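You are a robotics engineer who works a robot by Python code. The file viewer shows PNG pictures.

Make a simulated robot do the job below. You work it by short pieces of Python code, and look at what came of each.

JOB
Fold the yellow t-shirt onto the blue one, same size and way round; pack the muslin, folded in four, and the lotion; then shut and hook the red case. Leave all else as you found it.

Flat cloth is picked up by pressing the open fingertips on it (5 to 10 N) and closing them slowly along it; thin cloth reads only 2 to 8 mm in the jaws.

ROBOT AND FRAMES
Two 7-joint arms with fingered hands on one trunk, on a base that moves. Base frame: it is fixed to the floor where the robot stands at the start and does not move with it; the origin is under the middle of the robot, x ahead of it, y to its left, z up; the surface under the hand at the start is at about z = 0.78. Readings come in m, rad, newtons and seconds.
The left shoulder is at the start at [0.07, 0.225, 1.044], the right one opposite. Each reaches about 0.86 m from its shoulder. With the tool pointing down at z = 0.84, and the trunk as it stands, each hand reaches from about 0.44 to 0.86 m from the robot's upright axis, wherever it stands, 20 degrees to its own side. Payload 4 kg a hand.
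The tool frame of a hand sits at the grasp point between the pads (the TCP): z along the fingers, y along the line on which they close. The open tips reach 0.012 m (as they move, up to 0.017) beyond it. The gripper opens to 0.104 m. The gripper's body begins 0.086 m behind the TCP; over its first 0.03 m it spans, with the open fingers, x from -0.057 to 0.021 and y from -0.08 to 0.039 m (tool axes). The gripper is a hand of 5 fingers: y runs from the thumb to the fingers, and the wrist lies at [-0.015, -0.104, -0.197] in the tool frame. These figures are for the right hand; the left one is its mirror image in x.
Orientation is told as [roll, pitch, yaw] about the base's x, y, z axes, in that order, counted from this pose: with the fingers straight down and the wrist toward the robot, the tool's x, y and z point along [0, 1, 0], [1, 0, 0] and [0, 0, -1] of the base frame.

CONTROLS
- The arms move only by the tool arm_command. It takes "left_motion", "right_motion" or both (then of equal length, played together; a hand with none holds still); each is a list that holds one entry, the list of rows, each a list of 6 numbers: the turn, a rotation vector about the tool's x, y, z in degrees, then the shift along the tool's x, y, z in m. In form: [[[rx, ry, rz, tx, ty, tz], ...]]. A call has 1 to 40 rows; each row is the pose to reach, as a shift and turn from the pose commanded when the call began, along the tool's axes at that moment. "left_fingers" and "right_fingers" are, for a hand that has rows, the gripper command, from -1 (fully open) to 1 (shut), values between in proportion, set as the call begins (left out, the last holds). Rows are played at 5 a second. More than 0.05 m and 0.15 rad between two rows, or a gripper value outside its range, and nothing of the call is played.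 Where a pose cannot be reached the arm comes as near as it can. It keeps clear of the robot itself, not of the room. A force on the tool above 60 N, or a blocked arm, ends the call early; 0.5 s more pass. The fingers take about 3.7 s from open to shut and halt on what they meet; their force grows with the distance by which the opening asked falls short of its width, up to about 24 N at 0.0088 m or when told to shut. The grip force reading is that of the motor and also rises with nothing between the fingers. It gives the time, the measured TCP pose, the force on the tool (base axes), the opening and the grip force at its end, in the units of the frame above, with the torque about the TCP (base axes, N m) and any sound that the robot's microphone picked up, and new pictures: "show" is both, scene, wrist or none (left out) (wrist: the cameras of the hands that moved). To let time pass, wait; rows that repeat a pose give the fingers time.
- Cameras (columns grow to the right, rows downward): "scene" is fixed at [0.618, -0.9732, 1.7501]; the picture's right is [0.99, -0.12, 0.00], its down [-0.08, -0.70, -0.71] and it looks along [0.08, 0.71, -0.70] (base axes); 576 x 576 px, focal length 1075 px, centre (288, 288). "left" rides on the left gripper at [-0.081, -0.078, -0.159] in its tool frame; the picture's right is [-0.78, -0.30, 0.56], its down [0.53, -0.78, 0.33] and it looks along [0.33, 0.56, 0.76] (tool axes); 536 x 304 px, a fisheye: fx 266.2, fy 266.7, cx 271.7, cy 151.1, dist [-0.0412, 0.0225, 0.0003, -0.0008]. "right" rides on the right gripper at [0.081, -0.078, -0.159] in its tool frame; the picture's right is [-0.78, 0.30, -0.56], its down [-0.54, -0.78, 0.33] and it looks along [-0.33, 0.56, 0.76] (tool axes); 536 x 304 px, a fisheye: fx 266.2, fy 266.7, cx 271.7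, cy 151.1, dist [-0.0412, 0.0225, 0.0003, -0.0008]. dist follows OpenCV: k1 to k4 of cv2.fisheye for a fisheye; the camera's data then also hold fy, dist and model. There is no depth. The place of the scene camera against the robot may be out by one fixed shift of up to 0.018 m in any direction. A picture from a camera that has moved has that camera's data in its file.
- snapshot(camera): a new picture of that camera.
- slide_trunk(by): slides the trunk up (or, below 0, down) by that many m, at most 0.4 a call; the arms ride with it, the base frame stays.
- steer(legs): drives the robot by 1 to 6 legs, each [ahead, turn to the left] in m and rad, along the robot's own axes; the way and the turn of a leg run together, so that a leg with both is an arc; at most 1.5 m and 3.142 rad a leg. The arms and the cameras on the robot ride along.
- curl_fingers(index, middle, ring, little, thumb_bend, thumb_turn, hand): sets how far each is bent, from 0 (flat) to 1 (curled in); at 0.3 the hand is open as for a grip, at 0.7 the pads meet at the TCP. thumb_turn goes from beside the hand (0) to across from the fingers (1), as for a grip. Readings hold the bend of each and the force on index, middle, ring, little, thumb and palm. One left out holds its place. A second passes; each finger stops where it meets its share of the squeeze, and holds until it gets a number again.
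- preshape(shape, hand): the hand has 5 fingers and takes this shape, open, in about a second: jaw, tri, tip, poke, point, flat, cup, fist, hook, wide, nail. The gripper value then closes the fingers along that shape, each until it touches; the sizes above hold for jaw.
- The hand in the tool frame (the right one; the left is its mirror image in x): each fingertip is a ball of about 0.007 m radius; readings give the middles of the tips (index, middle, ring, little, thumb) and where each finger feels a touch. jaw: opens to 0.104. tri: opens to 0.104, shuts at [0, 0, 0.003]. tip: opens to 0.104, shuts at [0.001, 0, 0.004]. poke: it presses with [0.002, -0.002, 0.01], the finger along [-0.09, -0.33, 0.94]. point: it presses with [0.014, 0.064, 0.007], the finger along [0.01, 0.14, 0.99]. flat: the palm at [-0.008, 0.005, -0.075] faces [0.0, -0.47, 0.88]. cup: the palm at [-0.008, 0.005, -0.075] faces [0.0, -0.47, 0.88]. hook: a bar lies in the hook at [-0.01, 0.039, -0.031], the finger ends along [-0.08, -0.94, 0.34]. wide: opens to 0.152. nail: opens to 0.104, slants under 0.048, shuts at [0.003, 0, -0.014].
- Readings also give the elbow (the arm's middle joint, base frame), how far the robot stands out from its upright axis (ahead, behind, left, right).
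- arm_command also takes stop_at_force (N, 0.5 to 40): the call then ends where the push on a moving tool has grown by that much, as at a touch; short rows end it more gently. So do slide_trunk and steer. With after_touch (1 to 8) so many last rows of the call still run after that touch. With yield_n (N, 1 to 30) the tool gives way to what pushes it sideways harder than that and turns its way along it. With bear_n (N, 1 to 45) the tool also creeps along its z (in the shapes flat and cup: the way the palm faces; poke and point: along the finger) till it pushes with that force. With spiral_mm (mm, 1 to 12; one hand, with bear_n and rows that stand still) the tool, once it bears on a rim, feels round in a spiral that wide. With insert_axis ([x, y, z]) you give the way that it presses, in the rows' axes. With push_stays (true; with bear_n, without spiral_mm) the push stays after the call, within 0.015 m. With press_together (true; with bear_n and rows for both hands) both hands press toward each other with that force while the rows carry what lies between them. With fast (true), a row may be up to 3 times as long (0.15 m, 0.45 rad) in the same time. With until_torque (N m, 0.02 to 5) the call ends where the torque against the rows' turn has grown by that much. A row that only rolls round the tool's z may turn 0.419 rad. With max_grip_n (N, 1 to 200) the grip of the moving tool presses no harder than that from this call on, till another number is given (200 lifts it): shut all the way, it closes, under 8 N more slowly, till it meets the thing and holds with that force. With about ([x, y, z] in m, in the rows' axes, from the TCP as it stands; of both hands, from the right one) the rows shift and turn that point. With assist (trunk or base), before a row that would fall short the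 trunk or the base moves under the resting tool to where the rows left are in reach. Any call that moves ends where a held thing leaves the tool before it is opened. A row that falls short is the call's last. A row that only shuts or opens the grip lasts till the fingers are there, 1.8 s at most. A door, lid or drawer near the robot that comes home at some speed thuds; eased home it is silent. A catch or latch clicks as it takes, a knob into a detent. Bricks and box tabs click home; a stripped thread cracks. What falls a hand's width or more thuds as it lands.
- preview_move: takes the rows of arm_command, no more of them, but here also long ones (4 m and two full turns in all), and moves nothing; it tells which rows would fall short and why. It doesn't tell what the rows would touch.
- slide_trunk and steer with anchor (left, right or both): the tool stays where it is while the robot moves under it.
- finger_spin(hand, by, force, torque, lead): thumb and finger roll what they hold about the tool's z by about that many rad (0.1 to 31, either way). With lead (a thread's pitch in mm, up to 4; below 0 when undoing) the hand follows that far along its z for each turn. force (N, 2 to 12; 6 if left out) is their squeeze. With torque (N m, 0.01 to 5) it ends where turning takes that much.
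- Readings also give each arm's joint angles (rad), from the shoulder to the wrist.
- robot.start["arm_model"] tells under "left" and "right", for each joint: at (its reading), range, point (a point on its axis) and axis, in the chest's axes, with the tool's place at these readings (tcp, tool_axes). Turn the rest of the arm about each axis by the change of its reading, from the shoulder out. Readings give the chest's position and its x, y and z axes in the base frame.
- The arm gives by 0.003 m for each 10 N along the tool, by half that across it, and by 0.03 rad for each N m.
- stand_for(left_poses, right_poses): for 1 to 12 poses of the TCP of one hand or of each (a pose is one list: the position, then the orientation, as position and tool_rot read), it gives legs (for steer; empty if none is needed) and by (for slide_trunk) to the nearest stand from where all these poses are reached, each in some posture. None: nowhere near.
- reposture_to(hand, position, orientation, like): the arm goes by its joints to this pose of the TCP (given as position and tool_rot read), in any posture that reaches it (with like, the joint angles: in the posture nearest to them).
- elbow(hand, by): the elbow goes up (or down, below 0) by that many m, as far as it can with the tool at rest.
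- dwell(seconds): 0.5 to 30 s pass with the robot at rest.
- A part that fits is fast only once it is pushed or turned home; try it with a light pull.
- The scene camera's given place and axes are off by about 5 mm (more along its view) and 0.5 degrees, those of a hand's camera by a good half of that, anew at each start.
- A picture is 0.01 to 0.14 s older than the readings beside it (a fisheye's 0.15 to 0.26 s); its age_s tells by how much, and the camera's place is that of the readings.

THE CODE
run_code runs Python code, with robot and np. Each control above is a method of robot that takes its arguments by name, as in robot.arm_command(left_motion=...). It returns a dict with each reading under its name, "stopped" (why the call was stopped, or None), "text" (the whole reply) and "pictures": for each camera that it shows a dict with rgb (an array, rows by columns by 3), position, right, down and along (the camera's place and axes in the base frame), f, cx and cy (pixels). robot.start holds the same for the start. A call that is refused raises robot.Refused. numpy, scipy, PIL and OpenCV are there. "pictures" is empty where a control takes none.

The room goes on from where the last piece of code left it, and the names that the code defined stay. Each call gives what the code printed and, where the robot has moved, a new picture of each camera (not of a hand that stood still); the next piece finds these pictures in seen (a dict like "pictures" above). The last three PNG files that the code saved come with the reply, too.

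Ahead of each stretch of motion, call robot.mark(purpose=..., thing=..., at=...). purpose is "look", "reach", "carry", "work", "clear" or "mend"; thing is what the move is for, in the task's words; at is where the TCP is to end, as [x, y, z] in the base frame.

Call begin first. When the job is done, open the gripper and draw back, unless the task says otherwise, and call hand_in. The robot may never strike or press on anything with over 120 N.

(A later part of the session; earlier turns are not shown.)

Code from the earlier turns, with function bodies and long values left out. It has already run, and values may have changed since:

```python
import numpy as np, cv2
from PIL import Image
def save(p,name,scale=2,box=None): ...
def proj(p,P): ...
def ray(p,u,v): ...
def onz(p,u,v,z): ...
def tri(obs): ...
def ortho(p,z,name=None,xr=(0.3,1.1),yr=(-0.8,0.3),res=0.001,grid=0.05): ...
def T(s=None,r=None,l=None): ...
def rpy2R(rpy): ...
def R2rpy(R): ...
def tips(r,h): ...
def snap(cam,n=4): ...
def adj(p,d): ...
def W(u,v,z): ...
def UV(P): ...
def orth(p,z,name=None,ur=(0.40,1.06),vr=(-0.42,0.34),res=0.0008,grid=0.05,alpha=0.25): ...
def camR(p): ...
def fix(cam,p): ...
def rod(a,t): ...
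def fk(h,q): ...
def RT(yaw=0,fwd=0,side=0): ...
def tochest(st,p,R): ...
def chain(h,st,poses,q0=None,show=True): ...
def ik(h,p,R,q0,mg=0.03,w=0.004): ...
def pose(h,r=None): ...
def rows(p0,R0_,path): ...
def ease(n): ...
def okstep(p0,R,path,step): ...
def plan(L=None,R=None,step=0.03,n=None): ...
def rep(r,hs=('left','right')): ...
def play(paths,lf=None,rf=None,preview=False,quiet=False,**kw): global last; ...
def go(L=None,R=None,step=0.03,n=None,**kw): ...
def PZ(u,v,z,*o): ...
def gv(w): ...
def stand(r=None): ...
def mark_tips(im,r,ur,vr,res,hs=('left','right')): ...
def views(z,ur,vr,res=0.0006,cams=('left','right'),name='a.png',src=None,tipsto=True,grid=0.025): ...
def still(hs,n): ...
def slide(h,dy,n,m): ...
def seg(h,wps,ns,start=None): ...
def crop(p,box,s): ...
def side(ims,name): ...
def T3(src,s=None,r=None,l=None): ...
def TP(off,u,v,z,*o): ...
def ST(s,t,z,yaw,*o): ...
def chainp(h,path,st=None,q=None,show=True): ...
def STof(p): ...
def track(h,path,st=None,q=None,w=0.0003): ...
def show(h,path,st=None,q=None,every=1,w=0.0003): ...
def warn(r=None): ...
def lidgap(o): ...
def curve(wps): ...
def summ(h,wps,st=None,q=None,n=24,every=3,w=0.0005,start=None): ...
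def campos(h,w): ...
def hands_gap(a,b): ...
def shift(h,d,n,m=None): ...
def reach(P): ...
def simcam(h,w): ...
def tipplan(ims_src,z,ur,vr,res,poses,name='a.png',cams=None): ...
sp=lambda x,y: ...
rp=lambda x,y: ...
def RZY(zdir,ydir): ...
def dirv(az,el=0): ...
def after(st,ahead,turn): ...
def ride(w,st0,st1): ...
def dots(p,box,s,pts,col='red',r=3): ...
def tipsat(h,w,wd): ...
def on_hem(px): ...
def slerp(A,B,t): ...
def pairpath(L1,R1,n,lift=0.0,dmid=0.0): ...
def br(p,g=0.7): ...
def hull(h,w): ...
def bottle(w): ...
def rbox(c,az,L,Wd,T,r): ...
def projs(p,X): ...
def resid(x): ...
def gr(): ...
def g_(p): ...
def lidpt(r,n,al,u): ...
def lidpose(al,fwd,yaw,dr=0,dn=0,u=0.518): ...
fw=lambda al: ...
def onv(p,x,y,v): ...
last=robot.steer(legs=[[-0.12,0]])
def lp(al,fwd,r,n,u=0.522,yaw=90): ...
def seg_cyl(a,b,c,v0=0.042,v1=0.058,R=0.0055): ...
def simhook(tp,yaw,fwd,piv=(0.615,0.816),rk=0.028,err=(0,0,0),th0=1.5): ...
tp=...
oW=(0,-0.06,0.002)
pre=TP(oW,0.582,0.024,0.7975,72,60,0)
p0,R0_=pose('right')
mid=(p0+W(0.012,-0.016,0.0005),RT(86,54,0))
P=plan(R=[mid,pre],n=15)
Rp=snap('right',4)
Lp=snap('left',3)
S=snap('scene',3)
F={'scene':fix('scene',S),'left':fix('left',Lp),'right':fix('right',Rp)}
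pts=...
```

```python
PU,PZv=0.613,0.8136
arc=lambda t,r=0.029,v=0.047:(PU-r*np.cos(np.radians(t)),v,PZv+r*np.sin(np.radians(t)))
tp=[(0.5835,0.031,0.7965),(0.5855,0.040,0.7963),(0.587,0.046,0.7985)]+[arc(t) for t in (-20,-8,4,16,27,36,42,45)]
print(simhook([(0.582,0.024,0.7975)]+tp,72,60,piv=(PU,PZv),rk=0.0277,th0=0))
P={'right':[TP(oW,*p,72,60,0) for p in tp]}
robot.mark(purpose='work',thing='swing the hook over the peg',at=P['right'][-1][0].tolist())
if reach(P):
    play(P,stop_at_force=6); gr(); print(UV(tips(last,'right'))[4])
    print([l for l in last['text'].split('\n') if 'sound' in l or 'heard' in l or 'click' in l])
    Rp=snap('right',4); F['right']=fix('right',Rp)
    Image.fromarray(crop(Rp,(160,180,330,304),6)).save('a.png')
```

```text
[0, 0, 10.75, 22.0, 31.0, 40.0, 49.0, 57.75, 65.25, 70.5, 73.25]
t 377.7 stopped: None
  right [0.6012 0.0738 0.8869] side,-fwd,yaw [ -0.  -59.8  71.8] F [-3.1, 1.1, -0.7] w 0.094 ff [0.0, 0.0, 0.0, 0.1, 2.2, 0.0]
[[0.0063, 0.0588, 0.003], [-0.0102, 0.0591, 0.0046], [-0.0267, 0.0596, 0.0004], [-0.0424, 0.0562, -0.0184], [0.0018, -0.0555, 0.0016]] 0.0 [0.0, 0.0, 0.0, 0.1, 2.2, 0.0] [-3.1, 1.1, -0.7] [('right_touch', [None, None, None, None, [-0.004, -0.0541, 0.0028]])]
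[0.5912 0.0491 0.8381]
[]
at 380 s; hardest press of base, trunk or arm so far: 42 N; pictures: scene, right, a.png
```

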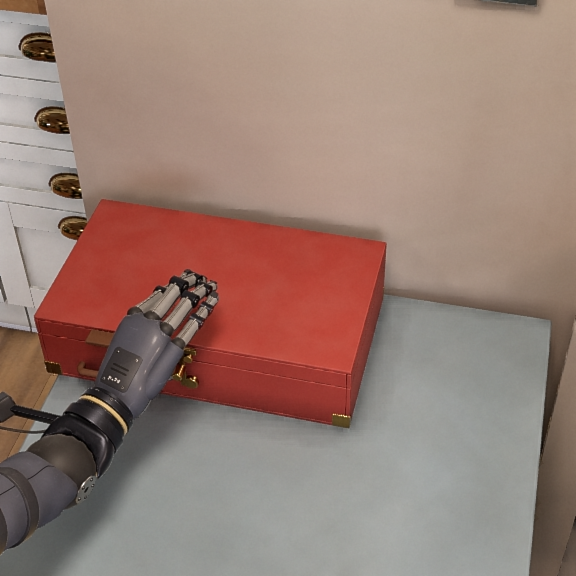

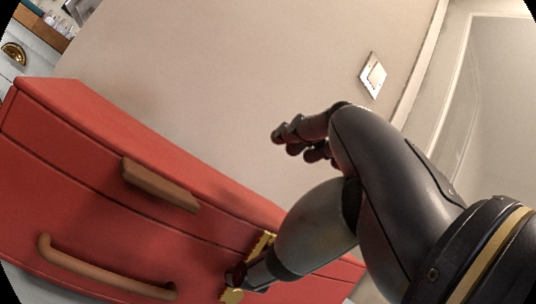

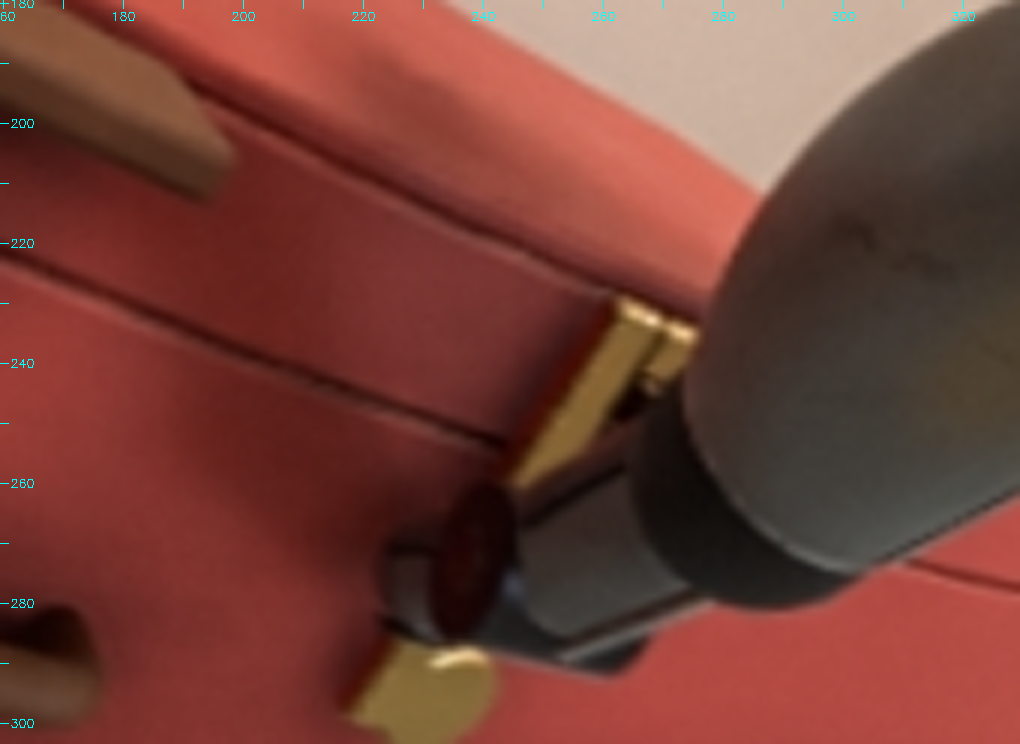

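```python
S=snap('scene',6); F['scene']=fix('scene',S)
Image.fromarray(crop(S,(155,335,215,400),12)).save('b.png')
for n,q in (('bar low left',(218,298.5)),('bar top left',(262,231)),('bar top right',(269,234)),('pivot',(232,296))): print(n,onv(F['right'],*q,0.0595))
print(last['text'][:200]); print([k for k in last.keys()])
pts=[W(0.613,0.0582,0.8136),W(0.6149,0.055,0.86),W(0.6149,0.061,0.86)]
Image.fromarray(dots(F['right'],(200,210,300,304),9,pts,'cyan')).save('a.png')
```

```text
bar low left [0.60113423 0.0595     0.80686991]
bar top left [0.59957719 0.0595     0.86956581]
bar top right [0.60708024 0.0595     0.86948439]
pivot [0.61202677 0.0595     0.81151214]
clock: 377.7
left_position: [0.3109, -0.0294, 0.9403]
left_tool_rot: [-0.244, -0.525, 0.052]
left_contact_force: [-0.5, 0.3, -1.2]
left_moment: [0.13, -0.17, -0.08]
left_grip_width: 0.0178
left_grip_f
['stopped', 'text', 'clock', 'left_position', 'left_tool_rot', 'left_contact_force', 'left_moment', 'left_grip_width', 'left_grip_force', 'left_shape', 'left_bend', 'left_finger forces', 'left_fingertips', 'left_joint angles', 'left_elbow', 'right_position', 'right_tool_rot', 'right_contact_force', 'right_moment', 'right_grip_width', 'right_grip_force', 'right_shape', 'right_bend', 'right_finger forces', 'right_fingertips', 'right_touch', 'right_joint angles', 'right_elbow', "right joints allow a turn about the tool's z of", 'trunk travel left (down, up)', 'robot x, y, heading', 'stands out', 'chest position', 'chest axes', 'hardest press of base, trunk or arm so far', 'pictures']
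at 384 s; hardest press of base, trunk or arm so far: 42 N; pictures: b.png, a.png
```

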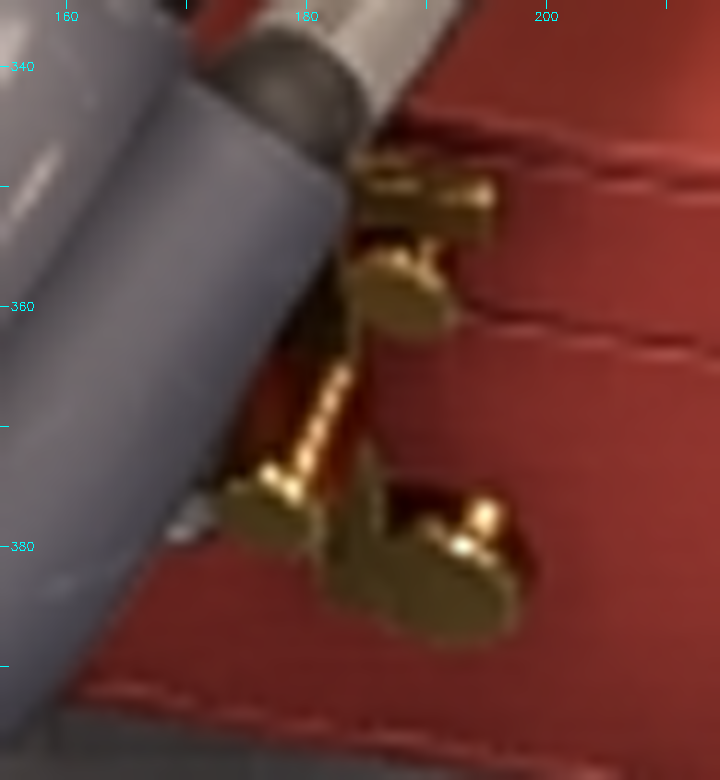

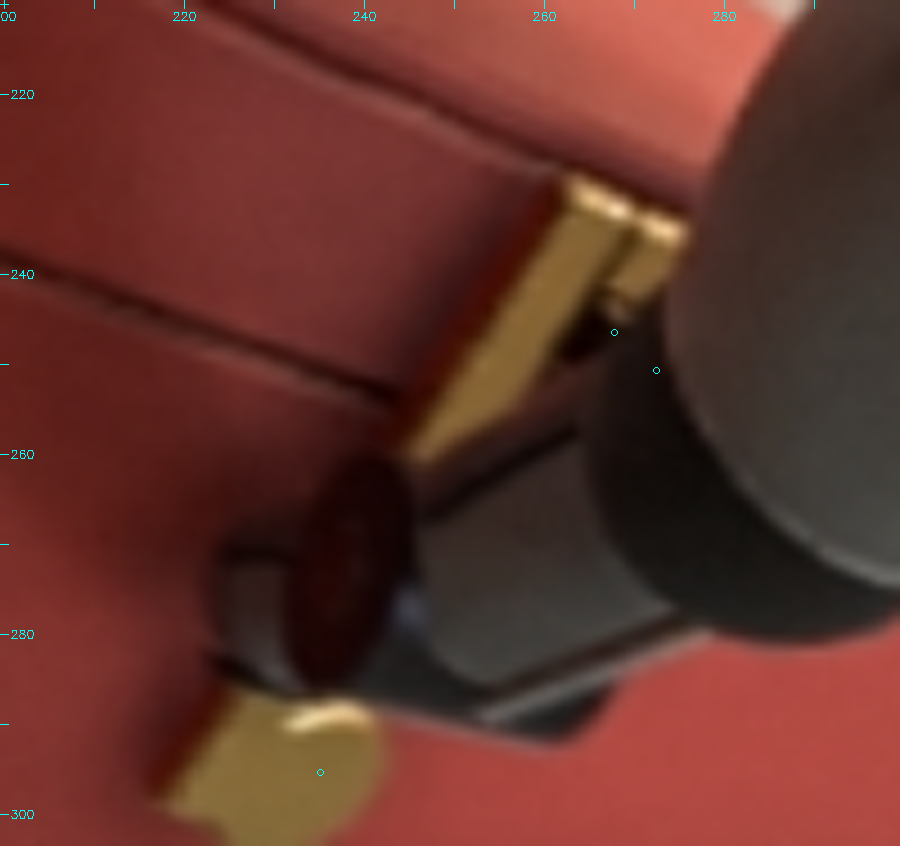

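```python
P={'right':shift('right',(0.003,0,0.0003),3)}
play(P,stop_at_force=5); gr(); print(UV(tips(last,'right'))[4])
print([l for l in last['text'].split('\n') if 'sound' in l or 'heard' in l or 'click' in l])
Rp=snap('right',3); S=snap('scene',4); F['right']=fix('right',Rp); F['scene']=fix('scene',S)
Image.fromarray(crop(S,(155,335,215,400),12)).save('b.png')
Image.fromarray(dots(F['right'],(200,210,300,304),9,pts,'cyan')).save('a.png')
```

```text
t 386.5 stopped: None
  right [0.6036 0.0739 0.8871] side,-fwd,yaw [  0.6 -59.7  71.2] F [-3.6, 1.0, -0.1] w 0.0945 ff [0.0, 0.1, 0.0, 0.1, 2.8, 0.1]
[[0.0063, 0.0588, 0.003], [-0.0102, 0.0591, 0.0046], [-0.0267, 0.0596, 0.0004], [-0.0424, 0.0562, -0.0184], [0.0008, -0.0566, 0.0017]] 0.0 [0.0, 0.1, 0.0, 0.1, 2.8, 0.1] [-3.6, 1.0, -0.1] [('right_touch', [None, None, None, None, [-0.0052, -0.0551, 0.0031]])]
[0.5941 0.0485 0.8374]
[]
at 390 s; hardest press of base, trunk or arm so far: 42 N; pictures: scene, b.png, a.png
```

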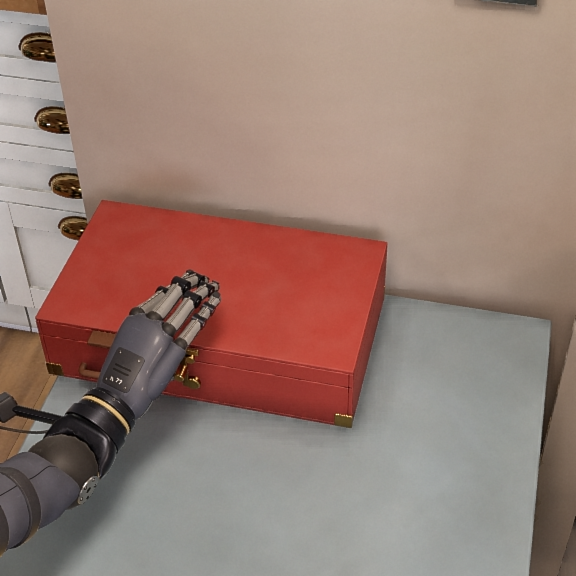

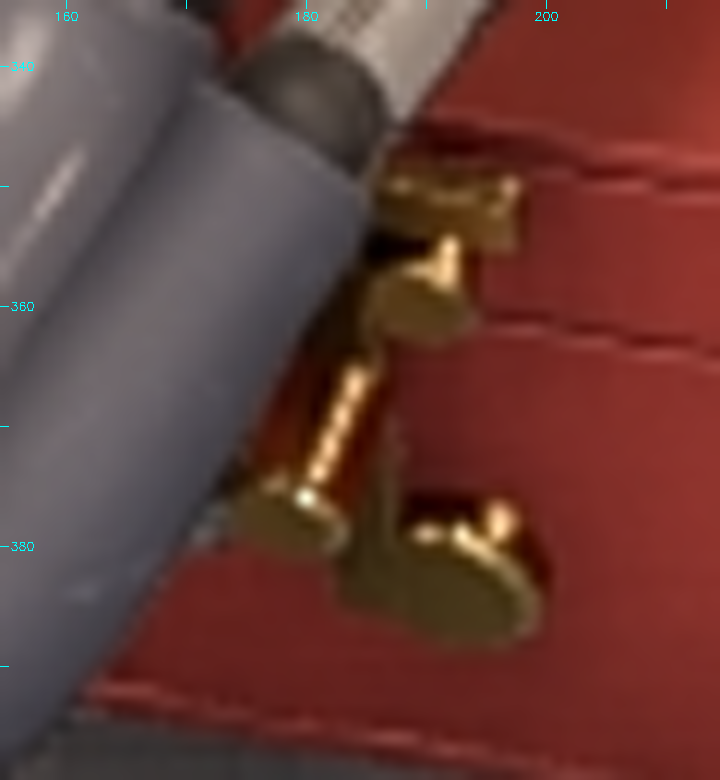

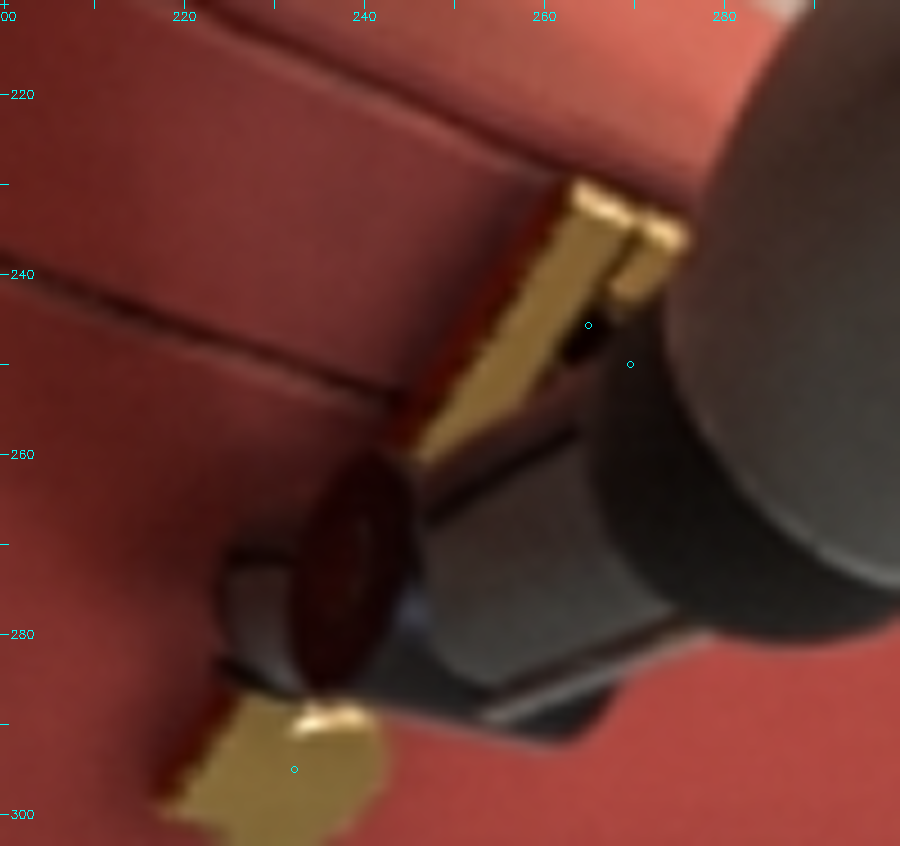

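```python
p0,R0_=pose('right')
w1=(p0+W(-0.005,-0.004,0),R0_); w2=(p0+W(-0.014,-0.035,0.004),R0_); w3=PZ(0.53,-0.06,0.97,66,48)
path=seg('right',[w1,w2],[2,3])
f,_=curve([w2,w3]); path+=[f(t) for t in (0.1,0.22,0.36,0.5,0.64,0.76,0.86,0.94,0.98,1.0)]
P={'right':path,'left':[pose('left')]*len(path)}
print(min(hands_gap(pose('left'),w) for w in path)); show('right',path,every=5)
robot.mark(purpose='clear',thing='red case, shut and hooked',at=w3[0].tolist())
if reach(P):
    play(P,lf=-1,rf=-1); gr()
    Rp=snap('right',3); S=snap('scene',6); F['right']=fix('right',Rp); F['scene']=fix('scene',S)
    Image.fromarray(crop(S,(150,335,220,405),12)).save('b.png')
    save(Rp,'a.png',2)
```

```text
0.18088299800836222
right err 0.000 mg 1.04 [ 0.42  0.84 -1.19  1.48  1.09  0.69 -0.2 ] el [ 0.48 -0.43  1.08] wr [ 0.53 -0.18  0.9 ] lidgap 0.400
right err 0.000 mg 0.58 [ 0.21  1.1  -1.03  1.94  1.52  0.57 -0.65] el [ 0.47 -0.51  1.13] wr [ 0.48 -0.23  0.98] lidgap 0.456
right err 0.000 mg 0.36 [ 0.14  1.27 -1.02  2.15  1.77  0.62 -0.87] el [ 0.47 -0.54  1.18] wr [ 0.46 -0.26  1.02] lidgap 0.486
t 393.7 stopped: None
  right [ 0.5308 -0.0603  0.9691] side,-fwd,yaw [ -0.6 -48.3  66.5] F [0.3, -0.2, -1.5] w 0.0984 ff [0.0, 0.0, 0.0, 0.1, 0.1, 0.1]
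  left [0.3025 0.0786 0.9403] side,-fwd,yaw [-14.  -30.1  23. ] F [-0.5, 0.4, -1.2] w 0.0966 ff [0.0, 0.0, 0.1, 0.1, 0.0, 0.0]
[[0.0063, 0.0588, 0.003], [-0.0102, 0.0591, 0.0046], [-0.0267, 0.0596, 0.0004], [-0.0424, 0.0562, -0.0184], [0.0001, -0.0595, 0.0009]] 0.1 [0.0, 0.0, 0.0, 0.1, 0.1, 0.1] [0.3, -0.2, -1.5] []
at 398 s; hardest press of base, trunk or arm so far: 42 N; pictures: scene, right, left, b.png, a.png
```

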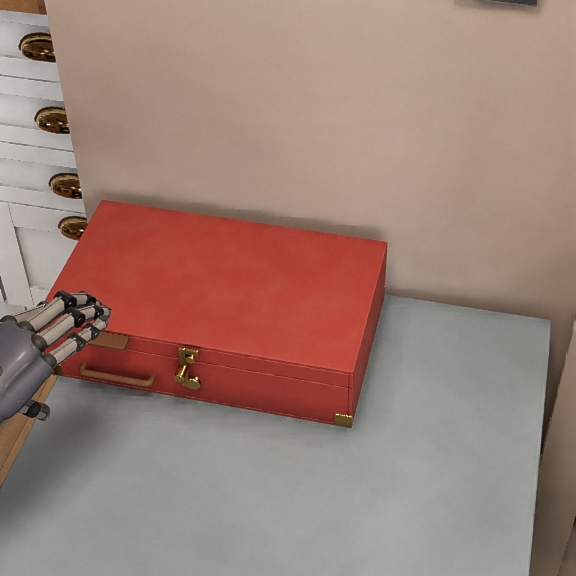

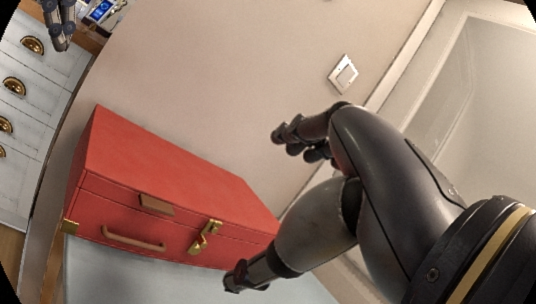

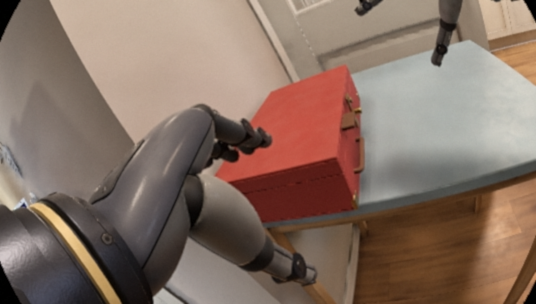

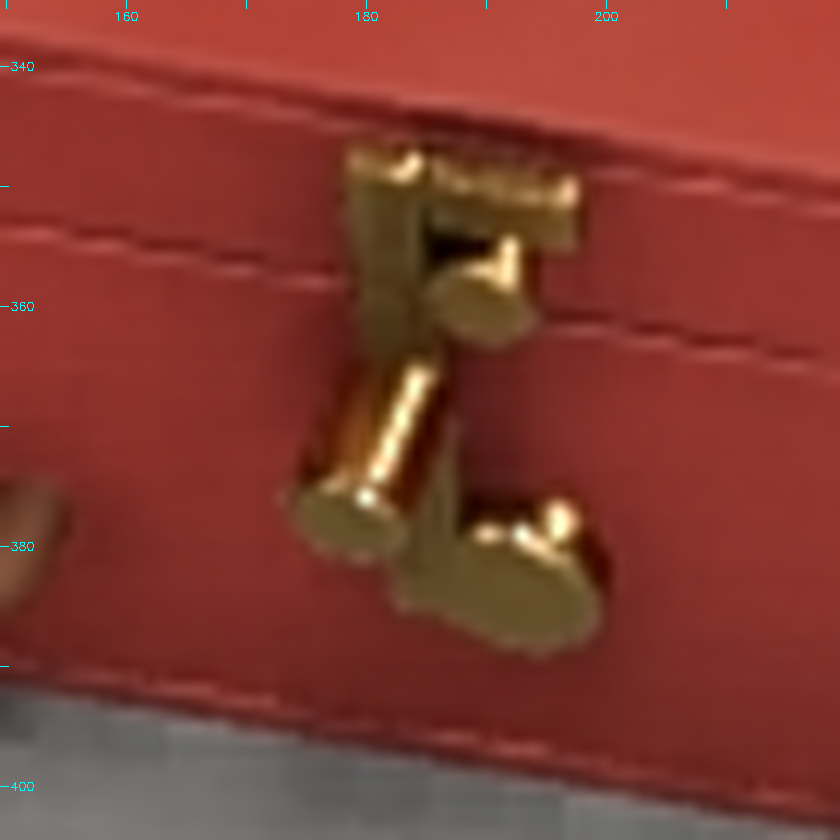

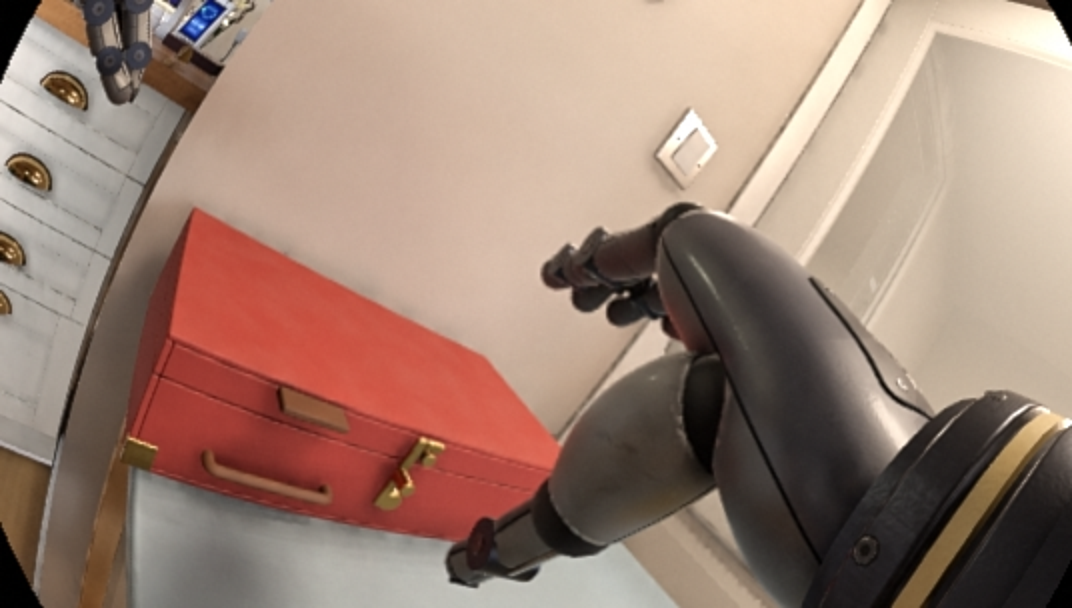

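```python
S0=robot.start['pictures']['scene']
side([S0['rgb'],S['rgb']],'a.png')
side([crop(S0,(280,370,380,450),6),crop(S,(280,370,380,450),6)],'b.png')
```

```text
at 398 s; hardest press of base, trunk or arm so far: 42 N; pictures: a.png, b.png
```

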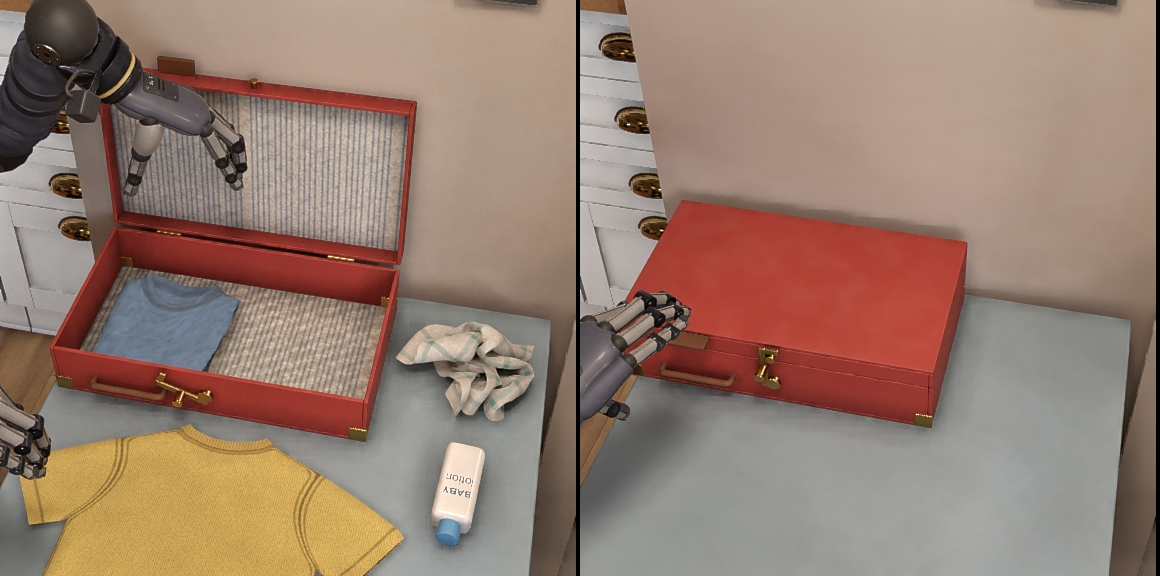

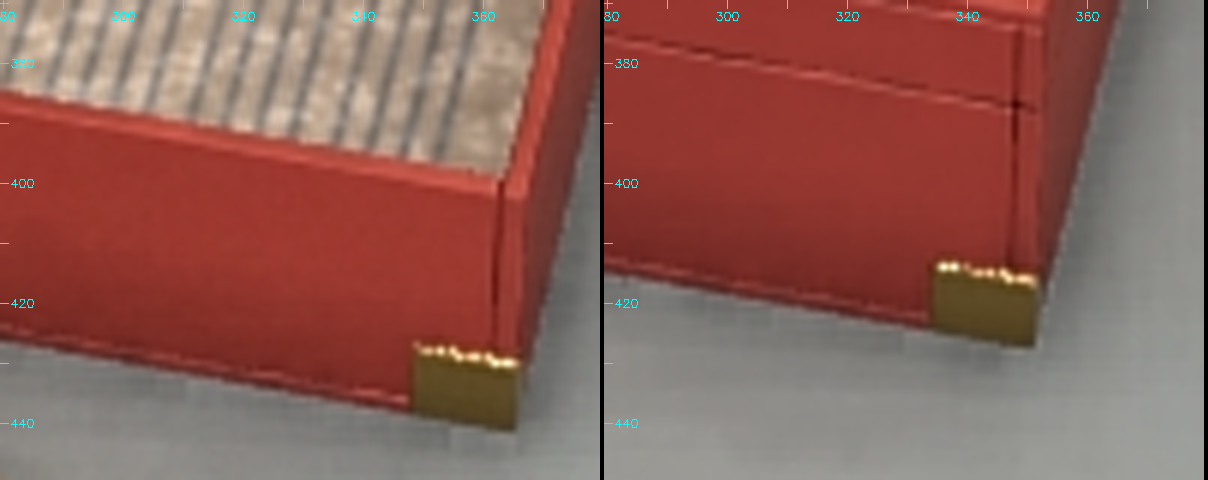

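```python
fs=F['scene']
for n,a,b in (('corner',(365.5,441),(351.3,427.2)),):
    A_=UV(onz(fs,*a,0.78)); B_=UV(onz(fs,*b,0.78)); print(n,A_,B_,np.linalg.norm(A_-B_))
A_=UV(onz(fs,205.5,397,0.8136)); B_=UV(onz(fs,192.5,384.5,0.8136)); print('pivot',A_,B_,np.linalg.norm(A_-B_))
```

```text
corner [0.8218 0.048  0.78  ] [0.8025 0.0638 0.78  ] 0.024942533953068984
pivot [0.6368 0.0438 0.8136] [0.617  0.0584 0.8136] 0.02460081299469596
at 398 s; hardest press of base, trunk or arm so far: 42 N; pictures: none, as the robot has not moved
```

Request:
hand_in()

```text
Handed in.
```

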